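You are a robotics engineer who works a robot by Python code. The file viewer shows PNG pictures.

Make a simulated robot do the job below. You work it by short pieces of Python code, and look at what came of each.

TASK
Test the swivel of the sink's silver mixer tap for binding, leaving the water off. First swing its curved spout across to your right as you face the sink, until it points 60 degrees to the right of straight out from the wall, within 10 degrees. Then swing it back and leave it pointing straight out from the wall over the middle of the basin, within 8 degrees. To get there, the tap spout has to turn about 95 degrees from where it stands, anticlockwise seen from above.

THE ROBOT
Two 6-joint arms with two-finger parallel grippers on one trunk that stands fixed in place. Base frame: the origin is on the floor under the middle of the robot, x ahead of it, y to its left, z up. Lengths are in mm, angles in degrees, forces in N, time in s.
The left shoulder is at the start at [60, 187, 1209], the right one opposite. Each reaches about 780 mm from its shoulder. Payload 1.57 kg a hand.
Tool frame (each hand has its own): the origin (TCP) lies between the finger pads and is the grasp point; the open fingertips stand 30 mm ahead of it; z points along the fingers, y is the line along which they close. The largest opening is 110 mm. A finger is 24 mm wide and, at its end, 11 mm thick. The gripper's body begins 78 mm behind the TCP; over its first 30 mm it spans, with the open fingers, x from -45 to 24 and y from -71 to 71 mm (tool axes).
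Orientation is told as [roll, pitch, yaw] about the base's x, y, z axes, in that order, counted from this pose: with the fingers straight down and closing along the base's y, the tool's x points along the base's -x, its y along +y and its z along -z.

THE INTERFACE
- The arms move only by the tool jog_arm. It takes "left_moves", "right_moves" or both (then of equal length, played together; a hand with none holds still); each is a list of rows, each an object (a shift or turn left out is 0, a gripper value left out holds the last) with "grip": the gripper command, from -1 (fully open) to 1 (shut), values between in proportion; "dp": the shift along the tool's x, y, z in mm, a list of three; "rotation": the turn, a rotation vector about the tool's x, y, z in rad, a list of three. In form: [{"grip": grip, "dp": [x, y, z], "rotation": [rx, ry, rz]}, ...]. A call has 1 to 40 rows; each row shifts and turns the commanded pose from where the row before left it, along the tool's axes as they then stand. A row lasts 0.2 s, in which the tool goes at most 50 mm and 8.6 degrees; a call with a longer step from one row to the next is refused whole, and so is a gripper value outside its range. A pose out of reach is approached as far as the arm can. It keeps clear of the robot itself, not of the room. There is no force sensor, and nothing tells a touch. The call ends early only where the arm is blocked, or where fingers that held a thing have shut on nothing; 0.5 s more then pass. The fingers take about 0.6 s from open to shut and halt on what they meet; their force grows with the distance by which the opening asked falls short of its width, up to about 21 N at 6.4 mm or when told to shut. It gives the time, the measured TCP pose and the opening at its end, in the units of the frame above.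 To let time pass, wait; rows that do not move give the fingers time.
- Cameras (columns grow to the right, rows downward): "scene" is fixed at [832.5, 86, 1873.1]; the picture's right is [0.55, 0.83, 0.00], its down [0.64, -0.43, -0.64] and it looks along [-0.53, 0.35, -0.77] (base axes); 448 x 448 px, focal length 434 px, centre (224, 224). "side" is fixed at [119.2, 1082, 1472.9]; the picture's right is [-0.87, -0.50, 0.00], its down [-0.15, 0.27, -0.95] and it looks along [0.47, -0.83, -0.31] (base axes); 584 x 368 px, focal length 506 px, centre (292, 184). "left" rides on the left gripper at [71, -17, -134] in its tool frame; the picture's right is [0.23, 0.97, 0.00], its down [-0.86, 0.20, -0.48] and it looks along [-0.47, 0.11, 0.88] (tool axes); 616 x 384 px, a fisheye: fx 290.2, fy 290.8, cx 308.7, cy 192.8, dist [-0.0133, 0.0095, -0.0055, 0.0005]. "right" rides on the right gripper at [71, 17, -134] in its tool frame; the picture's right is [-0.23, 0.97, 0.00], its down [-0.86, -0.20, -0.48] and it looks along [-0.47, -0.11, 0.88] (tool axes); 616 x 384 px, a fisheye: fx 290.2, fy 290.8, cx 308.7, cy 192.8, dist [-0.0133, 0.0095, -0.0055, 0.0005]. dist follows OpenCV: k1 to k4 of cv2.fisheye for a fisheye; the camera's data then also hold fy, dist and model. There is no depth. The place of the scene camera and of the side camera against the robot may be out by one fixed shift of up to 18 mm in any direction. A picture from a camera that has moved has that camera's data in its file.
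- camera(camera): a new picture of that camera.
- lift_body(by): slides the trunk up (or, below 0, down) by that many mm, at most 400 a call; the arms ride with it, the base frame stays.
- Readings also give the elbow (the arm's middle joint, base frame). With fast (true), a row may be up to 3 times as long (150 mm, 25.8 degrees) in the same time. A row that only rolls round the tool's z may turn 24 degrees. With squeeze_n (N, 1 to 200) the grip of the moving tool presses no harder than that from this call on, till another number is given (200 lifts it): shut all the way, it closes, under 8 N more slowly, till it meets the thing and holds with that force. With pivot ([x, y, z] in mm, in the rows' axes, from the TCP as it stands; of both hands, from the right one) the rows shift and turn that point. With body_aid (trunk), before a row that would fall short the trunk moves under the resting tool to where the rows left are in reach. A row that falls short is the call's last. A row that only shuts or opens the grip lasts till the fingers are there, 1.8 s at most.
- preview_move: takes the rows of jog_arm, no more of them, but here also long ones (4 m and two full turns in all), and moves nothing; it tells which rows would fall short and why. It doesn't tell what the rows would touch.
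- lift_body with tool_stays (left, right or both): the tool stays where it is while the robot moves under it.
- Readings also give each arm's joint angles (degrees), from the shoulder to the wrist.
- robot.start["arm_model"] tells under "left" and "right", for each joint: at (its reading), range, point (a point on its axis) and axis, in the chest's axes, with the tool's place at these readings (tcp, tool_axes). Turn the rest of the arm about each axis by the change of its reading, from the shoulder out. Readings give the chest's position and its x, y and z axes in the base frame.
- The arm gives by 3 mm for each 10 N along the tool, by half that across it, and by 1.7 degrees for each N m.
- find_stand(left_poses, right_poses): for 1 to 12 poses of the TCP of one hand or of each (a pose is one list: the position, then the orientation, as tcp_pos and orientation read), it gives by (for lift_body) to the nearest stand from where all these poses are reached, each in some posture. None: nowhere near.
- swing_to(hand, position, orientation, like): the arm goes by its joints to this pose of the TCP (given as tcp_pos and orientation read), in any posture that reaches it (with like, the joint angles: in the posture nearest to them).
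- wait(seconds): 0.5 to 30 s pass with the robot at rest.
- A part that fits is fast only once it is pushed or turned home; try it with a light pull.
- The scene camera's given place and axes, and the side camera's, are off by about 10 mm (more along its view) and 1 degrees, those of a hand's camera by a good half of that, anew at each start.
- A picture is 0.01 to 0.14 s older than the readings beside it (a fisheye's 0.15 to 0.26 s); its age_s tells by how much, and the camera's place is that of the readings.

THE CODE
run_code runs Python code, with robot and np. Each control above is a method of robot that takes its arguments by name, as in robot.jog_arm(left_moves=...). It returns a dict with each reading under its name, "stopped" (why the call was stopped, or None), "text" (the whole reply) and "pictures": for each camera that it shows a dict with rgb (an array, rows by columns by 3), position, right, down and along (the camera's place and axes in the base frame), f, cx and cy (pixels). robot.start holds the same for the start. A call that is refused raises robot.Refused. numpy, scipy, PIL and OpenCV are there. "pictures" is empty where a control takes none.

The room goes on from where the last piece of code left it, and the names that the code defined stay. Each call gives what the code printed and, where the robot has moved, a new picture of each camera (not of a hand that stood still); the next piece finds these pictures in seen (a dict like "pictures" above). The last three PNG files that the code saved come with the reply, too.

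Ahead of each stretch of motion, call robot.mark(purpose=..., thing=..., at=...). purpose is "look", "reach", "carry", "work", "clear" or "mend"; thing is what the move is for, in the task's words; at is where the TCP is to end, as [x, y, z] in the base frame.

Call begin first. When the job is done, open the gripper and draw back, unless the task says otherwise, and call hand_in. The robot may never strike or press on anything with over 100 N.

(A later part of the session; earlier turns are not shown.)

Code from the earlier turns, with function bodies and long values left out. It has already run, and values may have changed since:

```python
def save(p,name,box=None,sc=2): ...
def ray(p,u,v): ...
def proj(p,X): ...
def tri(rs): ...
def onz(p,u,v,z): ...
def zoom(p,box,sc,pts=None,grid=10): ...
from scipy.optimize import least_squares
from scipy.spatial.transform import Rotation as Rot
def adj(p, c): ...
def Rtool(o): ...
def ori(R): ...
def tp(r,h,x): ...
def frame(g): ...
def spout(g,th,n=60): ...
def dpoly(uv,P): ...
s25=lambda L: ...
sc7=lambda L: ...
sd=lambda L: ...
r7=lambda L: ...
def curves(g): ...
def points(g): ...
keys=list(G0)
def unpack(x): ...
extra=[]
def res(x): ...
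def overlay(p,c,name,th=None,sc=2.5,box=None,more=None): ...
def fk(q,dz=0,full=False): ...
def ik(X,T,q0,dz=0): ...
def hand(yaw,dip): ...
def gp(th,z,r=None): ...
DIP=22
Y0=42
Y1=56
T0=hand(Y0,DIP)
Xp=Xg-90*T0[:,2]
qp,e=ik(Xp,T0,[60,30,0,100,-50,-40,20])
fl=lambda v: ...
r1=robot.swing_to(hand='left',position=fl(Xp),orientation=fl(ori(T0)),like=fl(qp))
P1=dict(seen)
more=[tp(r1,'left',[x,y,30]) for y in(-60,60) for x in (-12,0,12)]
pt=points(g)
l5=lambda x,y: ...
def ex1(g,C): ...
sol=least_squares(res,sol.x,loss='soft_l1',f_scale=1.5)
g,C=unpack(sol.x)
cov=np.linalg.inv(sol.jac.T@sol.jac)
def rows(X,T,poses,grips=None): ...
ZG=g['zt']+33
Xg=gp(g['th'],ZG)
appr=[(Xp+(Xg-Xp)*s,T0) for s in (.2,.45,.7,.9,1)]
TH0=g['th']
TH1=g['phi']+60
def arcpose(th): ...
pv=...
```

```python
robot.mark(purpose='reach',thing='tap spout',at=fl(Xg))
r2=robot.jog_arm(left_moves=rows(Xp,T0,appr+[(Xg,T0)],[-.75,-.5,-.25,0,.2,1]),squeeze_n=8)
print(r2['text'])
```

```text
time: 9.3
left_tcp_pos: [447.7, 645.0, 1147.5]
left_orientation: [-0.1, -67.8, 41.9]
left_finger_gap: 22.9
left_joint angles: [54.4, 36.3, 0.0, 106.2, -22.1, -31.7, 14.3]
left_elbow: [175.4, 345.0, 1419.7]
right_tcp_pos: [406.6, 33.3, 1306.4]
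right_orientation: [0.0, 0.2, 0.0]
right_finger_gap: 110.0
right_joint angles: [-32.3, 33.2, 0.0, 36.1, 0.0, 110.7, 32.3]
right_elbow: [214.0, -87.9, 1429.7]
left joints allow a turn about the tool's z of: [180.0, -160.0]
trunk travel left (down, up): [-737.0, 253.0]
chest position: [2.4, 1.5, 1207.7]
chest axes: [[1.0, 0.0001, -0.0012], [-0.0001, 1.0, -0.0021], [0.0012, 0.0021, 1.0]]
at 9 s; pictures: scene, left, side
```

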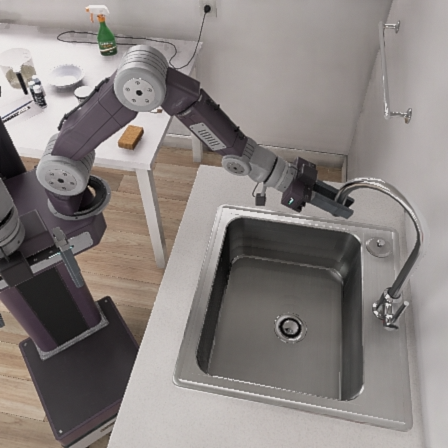

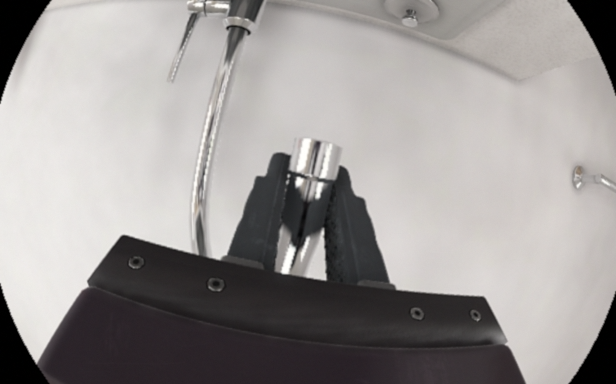

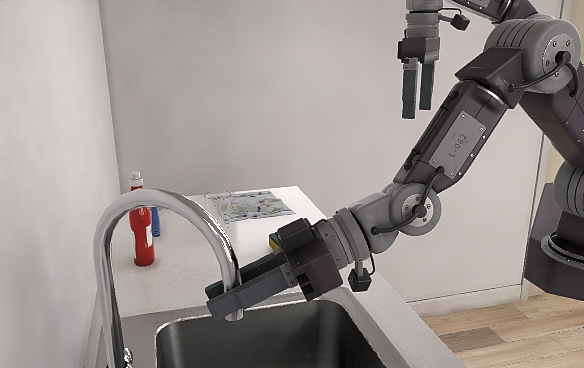

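```python
P2=dict(seen)
def ease(n,k=4):
    v=np.minimum(np.minimum(np.arange(1,n+1),np.arange(n,0,-1)),k).astype(float);return np.cumsum(v)/v.sum()
path=[arcpose(TH0+(TH1-TH0)*s) for s in ease(26)]
robot.mark(purpose='work',thing='tap spout',at=fl(path[-1][0]))
r3=robot.jog_arm(left_moves=rows(Xg,T0,path))
print(path[-1][0],ori(path[-1][1]));print(r3['stopped'],r3['text'])
```

```text
[ 683.1  496.2 1148.2] [  0. -68.  56.]
None time: 15.0
left_tcp_pos: [681.5, 495.5, 1148.1]
left_orientation: [0.0, -68.0, 55.7]
left_finger_gap: 22.9
left_joint angles: [13.7, 61.1, 0.0, 54.3, 93.8, -38.5, -76.3]
left_elbow: [322.7, 250.1, 1320.6]
right_tcp_pos: [406.2, 32.9, 1306.6]
right_orientation: [0.0, 0.2, 0.0]
right_finger_gap: 110.0
right_joint angles: [-32.5, 33.2, 0.0, 36.2, -0.1, 110.7, 32.4]
right_elbow: [213.8, -88.5, 1430.1]
left joints allow a turn about the tool's z of: [90.0, -250.0]
trunk travel left (down, up): [-737.0, 253.0]
chest position: [1.5, 2.7, 1208.3]
chest axes: [[1.0, 0.0, -0.0014], [0.0, 1.0, -0.0012], [0.0014, 0.0012, 1.0]]
at 15 s; pictures: scene, left, side
```

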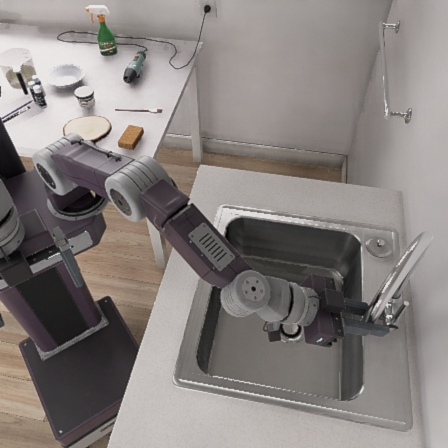

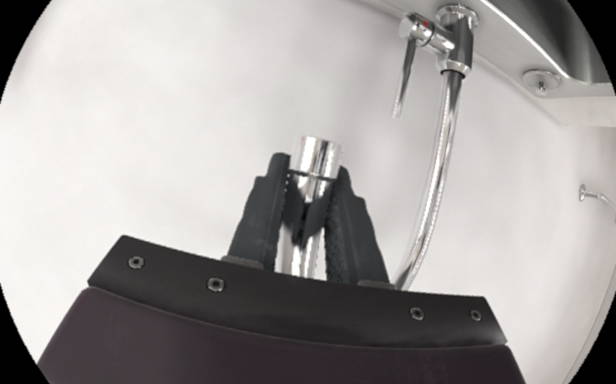

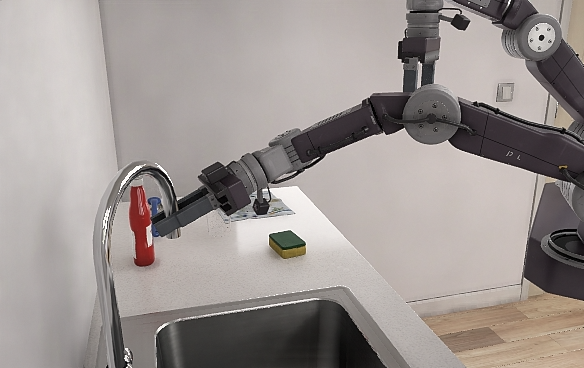

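```python
P3=dict(seen)
t=np.array(r3['left_tcp_pos']);print('angle from TCP',np.degrees(np.arctan2(t[1]-g['ay'],t[0]-g['ax']))%360-g['phi'])
pt=points(g)
overlay(P3['left'],'left','a.png',th=TH1,box=(240,0,520,300),sc=3.5,more=[pt['lever'],pt['collar']])
overlay(P3['scene'],'scene','b.png',th=TH1,box=(300,200,448,360),sc=6,more=[pt['lever']])
overlay(P3['side'],'side','c.png',th=TH1,box=(70,140,260,300),sc=6)
```

```text
angle from TCP 59.46485811774795
at 15 s; pictures: a.png, b.png, c.png
```

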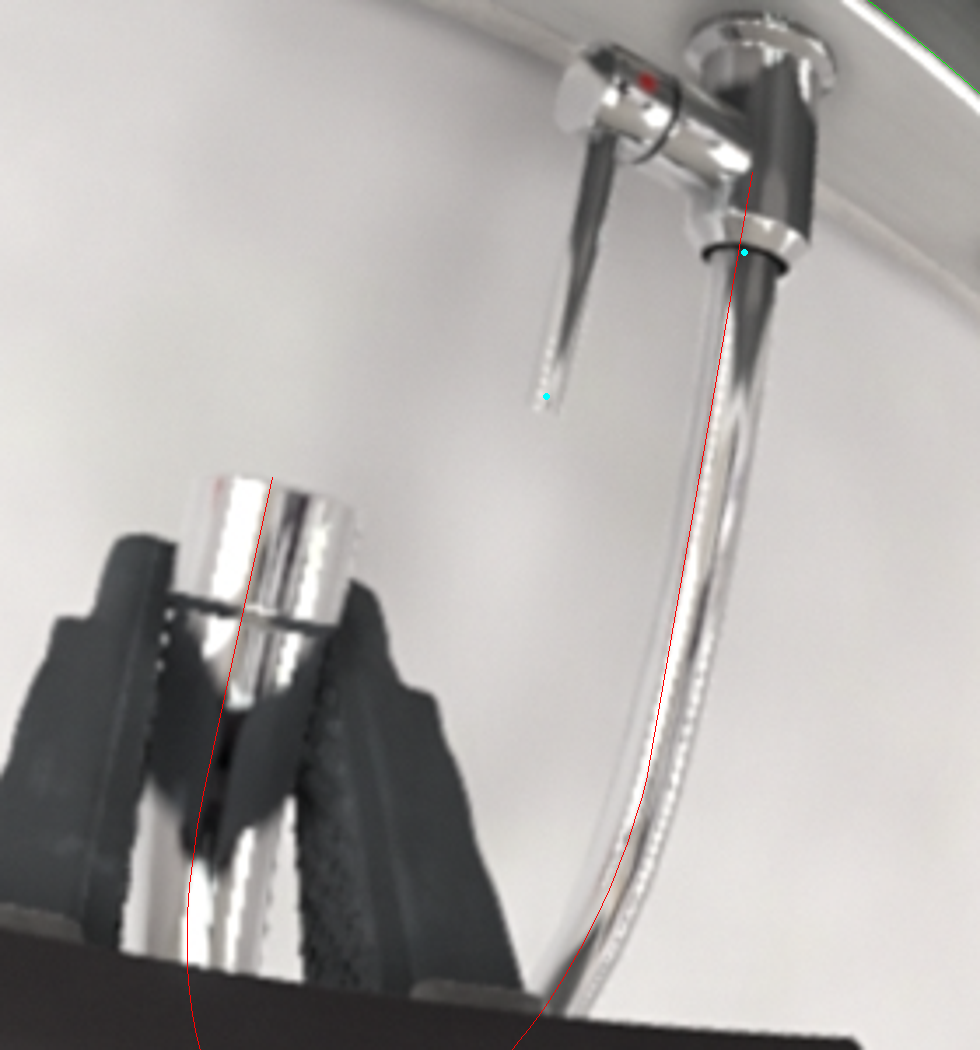

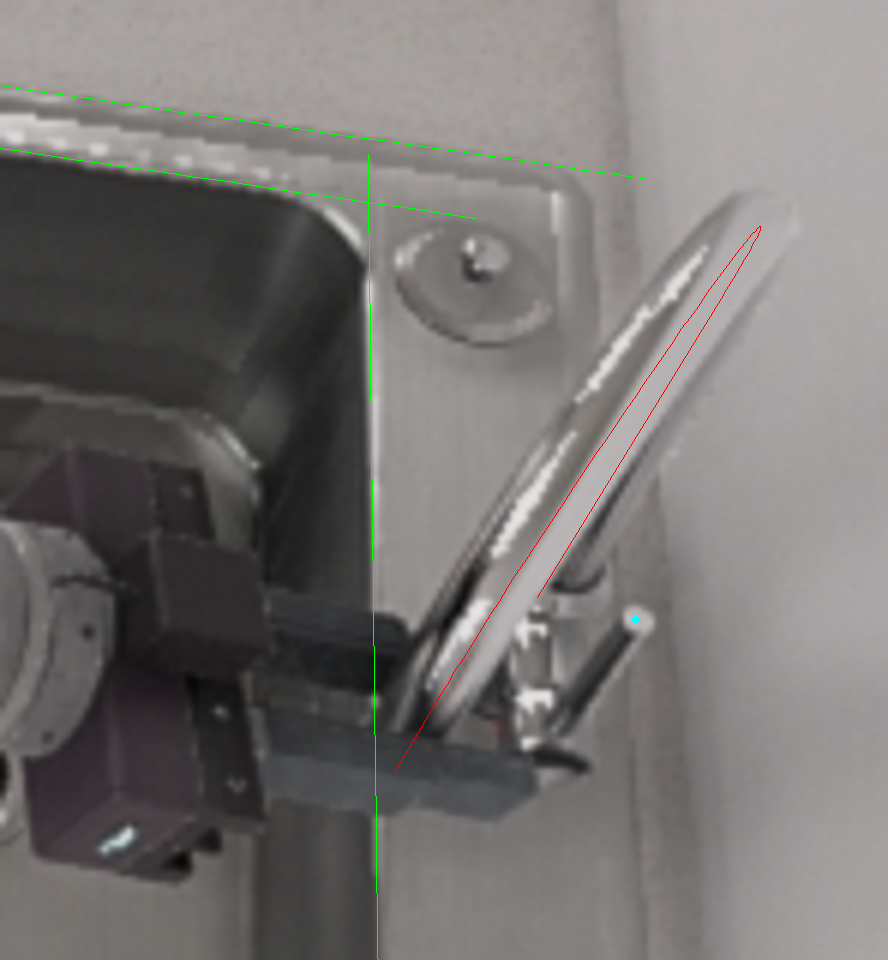

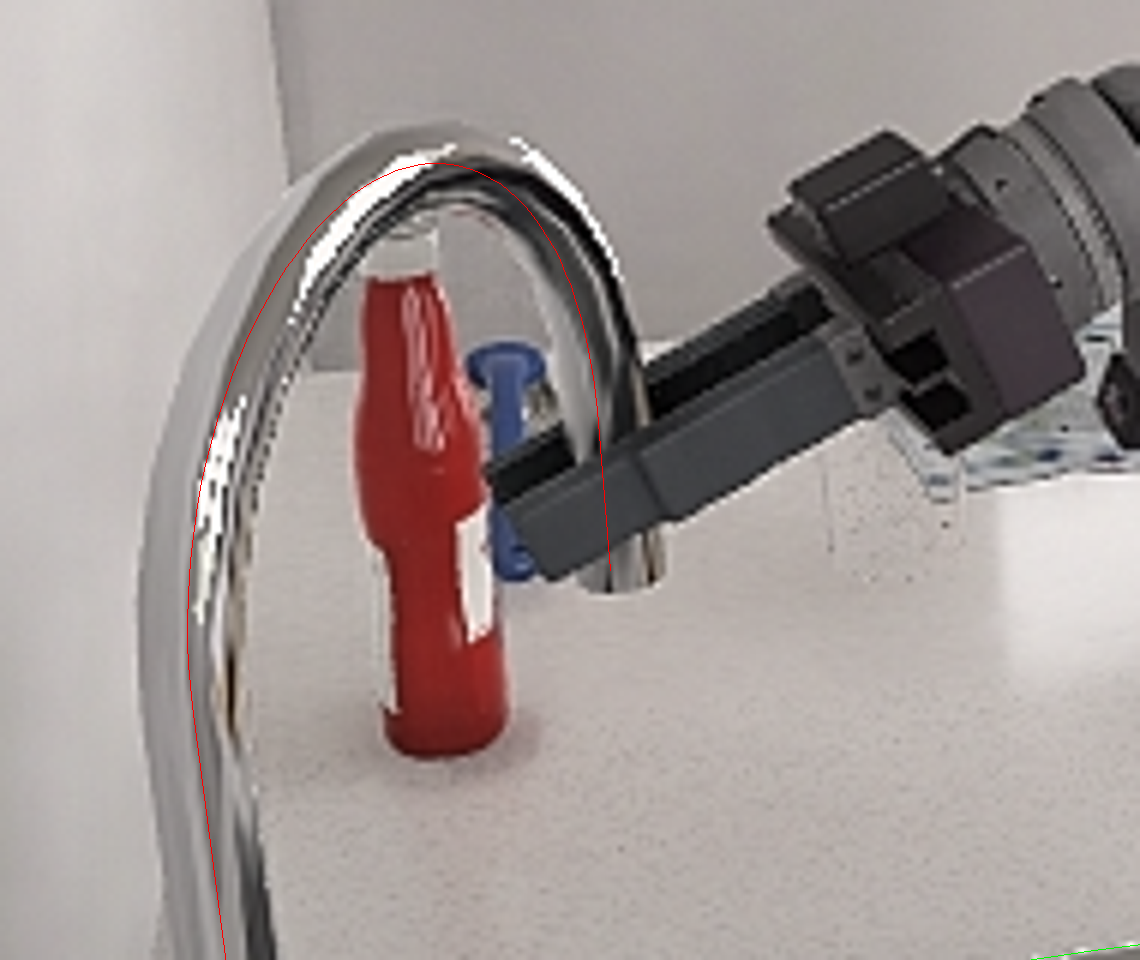

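```python
TH2=g['phi']
back=[arcpose(TH1+(TH2-TH1)*s) for s in ease(18)]
robot.mark(purpose='work',thing='tap spout',at=fl(back[-1][0]))
r4=robot.jog_arm(left_moves=rows(*path[-1],back))
print(back[-1][0],ori(back[-1][1]));print(r4['stopped'],r4['text'])
t=np.array(r4['left_tcp_pos']);print('angle from TCP',np.degrees(np.arctan2(t[1]-g['ay'],t[0]-g['ax']))%360-g['phi'])
```

```text
[ 499.7  545.5 1148.2] [  0.  -68.   47.1]
None time: 19.0
left_tcp_pos: [499.9, 545.0, 1147.2]
left_orientation: [0.0, -67.8, 47.1]
left_finger_gap: 22.9
left_joint angles: [33.8, 31.8, 0.0, 115.4, 21.0, -36.5, -12.0]
left_elbow: [205.6, 287.6, 1436.4]
right_tcp_pos: [406.4, 33.0, 1306.4]
right_orientation: [0.0, 0.2, 0.0]
right_finger_gap: 110.0
right_joint angles: [-32.4, 33.3, 0.0, 36.0, 0.0, 110.8, 32.4]
right_elbow: [217.1, -88.7, 1431.4]
left joints allow a turn about the tool's z of: [160.0, -180.0]
trunk travel left (down, up): [-737.0, 253.0]
chest position: [1.4, 2.9, 1208.2]
chest axes: [[1.0, 0.0, -0.0014], [0.0, 1.0, -0.0014], [0.0014, 0.0014, 1.0]]
angle from TCP 0.13652083148699035
at 19 s; pictures: scene, left, side
```

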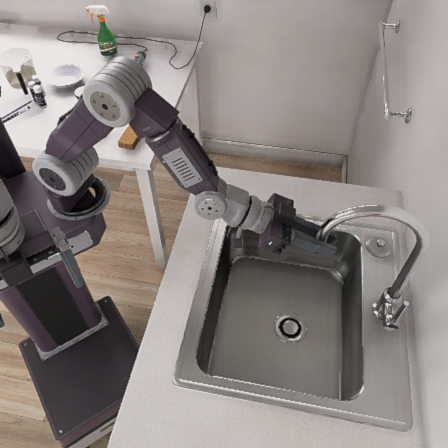

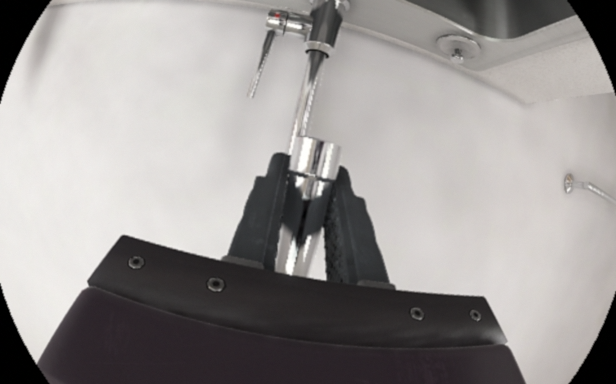

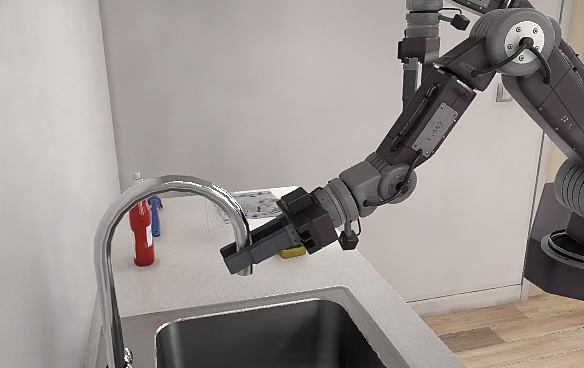

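```python
Xe,Te=back[-1]
ret=[(Xe,Te)]+[(Xe-d*Te[:,2],Te) for d in (15,45,80,110,130)]
rr=rows(Xe,Te,ret,[-1]*6)
pv=robot.preview_move(left_moves=rr);print(pv['text'])
if 'every row is in reach' in pv['text']:
    robot.mark(purpose='clear',thing='tap spout',at=fl(ret[-1][0]))
    r5=robot.jog_arm(left_moves=rr);print(r5['stopped'],r5['text'])
```

```text
every row is in reach
None time: 21.2
left_tcp_pos: [419.2, 459.4, 1197.7]
left_orientation: [-0.2, -67.8, 47.1]
left_finger_gap: 109.9
left_joint angles: [27.5, 7.9, 0.0, 141.2, 29.0, -39.5, -15.5]
left_elbow: [124.2, 222.6, 1490.9]
right_tcp_pos: [406.1, 32.9, 1306.3]
right_orientation: [0.0, 0.2, 0.0]
right_finger_gap: 110.0
right_joint angles: [-32.4, 33.4, 0.0, 35.8, -0.1, 110.8, 32.4]
right_elbow: [215.2, -86.7, 1430.9]
left joints allow a turn about the tool's z of: [150.0, -180.0]
trunk travel left (down, up): [-737.0, 253.0]
chest position: [2.2, 2.4, 1208.8]
chest axes: [[1.0, 0.0, -0.0009], [0.0, 1.0, -0.0011], [0.0009, 0.0011, 1.0]]
at 21 s; pictures: scene, left, side
```

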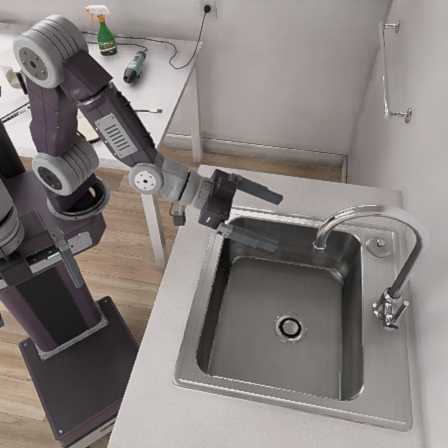

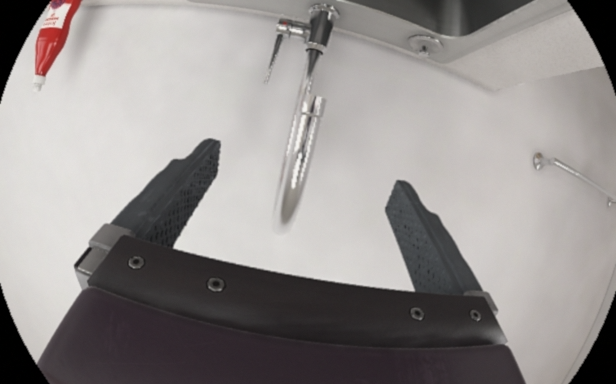

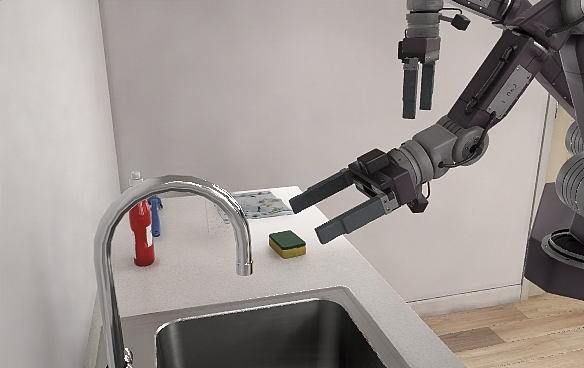

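```python
P5={c:robot.camera(camera=c)['pictures'][c] for c in ('scene','side','left')}
overlay(P5['left'],'left','a.png',th=TH2,box=(220,0,420,250),sc=4,more=[pt['lever'],pt['collar']])
overlay(P5['scene'],'scene','b.png',th=TH2,box=(290,180,448,350),sc=6,more=[pt['lever']]+[spout(g,TH2+d)[-1] for d in(-8,8)])
overlay(P5['side'],'side','c.png',th=TH2,box=(70,150,330,330),sc=5)
```

```text
at 21 s; pictures: a.png, b.png, c.png
```

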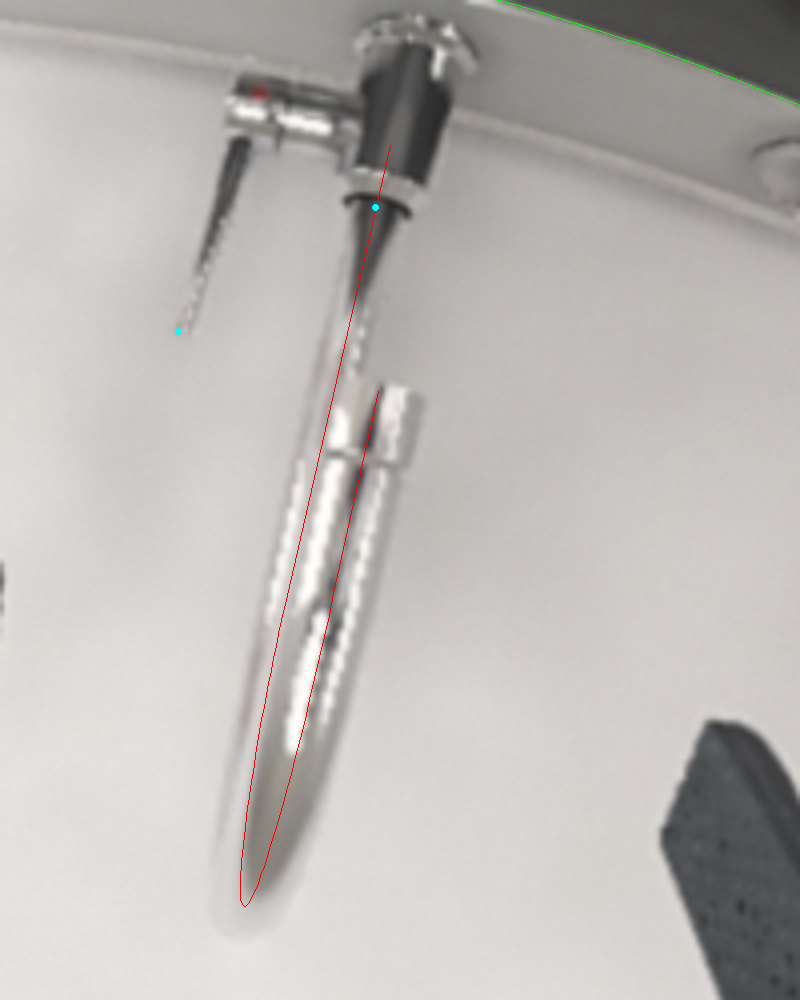

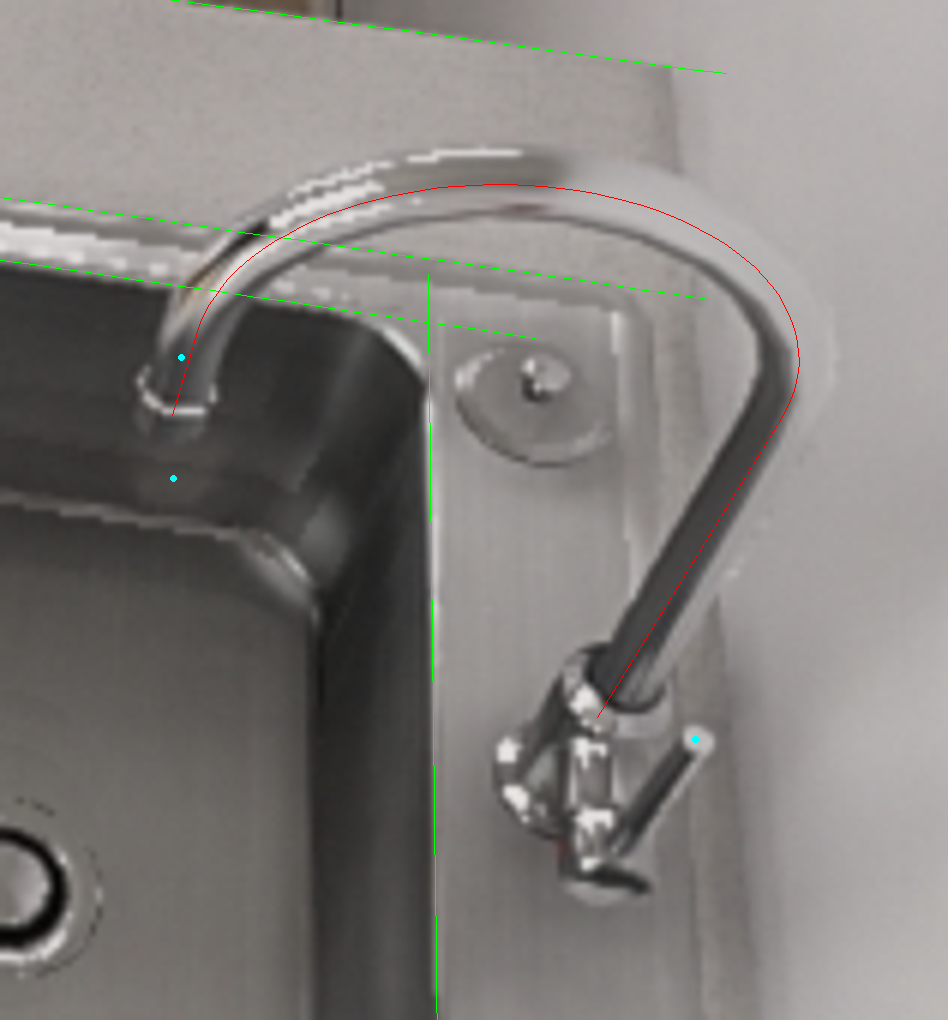

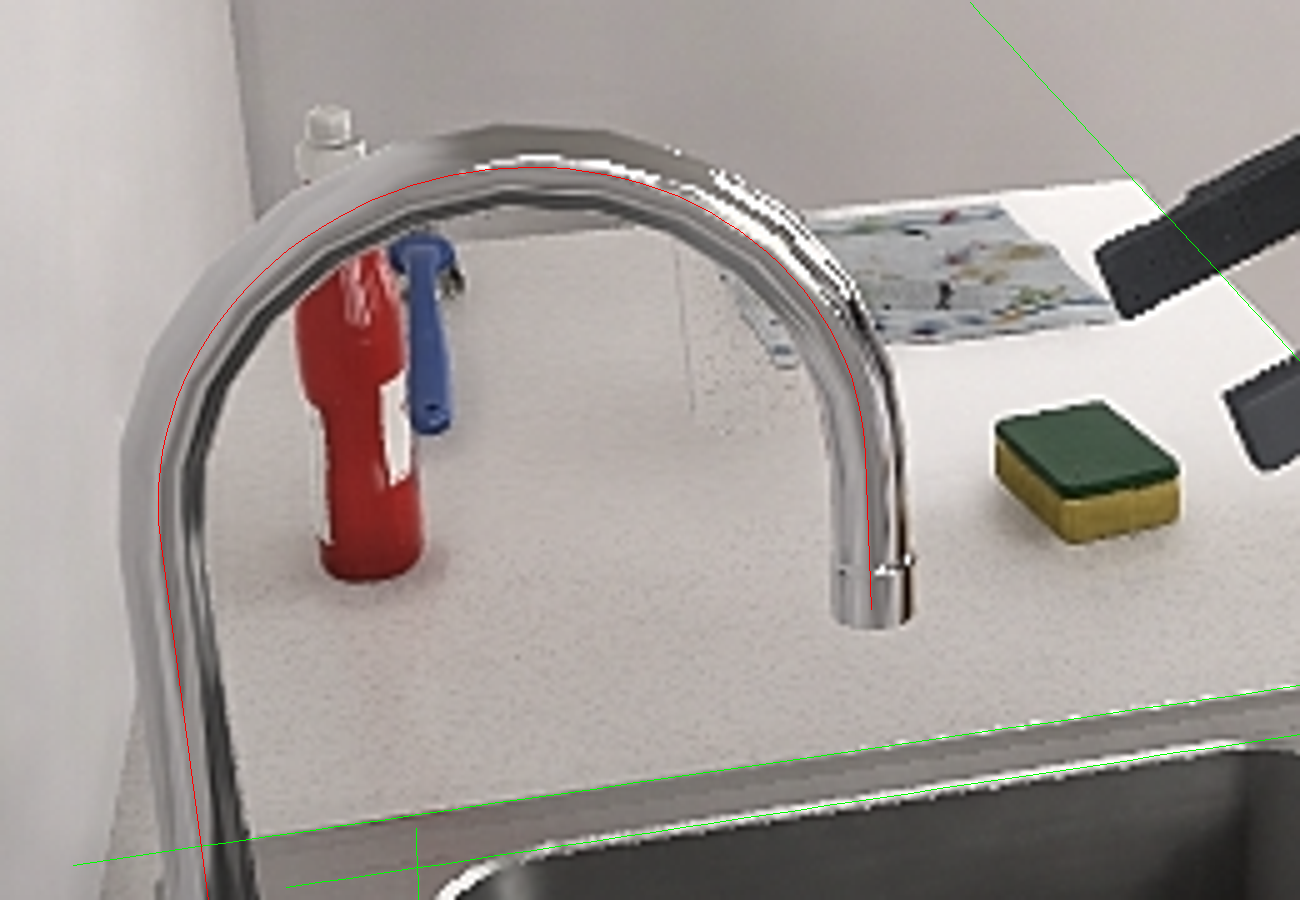

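Request:
hand_in()

```text
Handed in.
```

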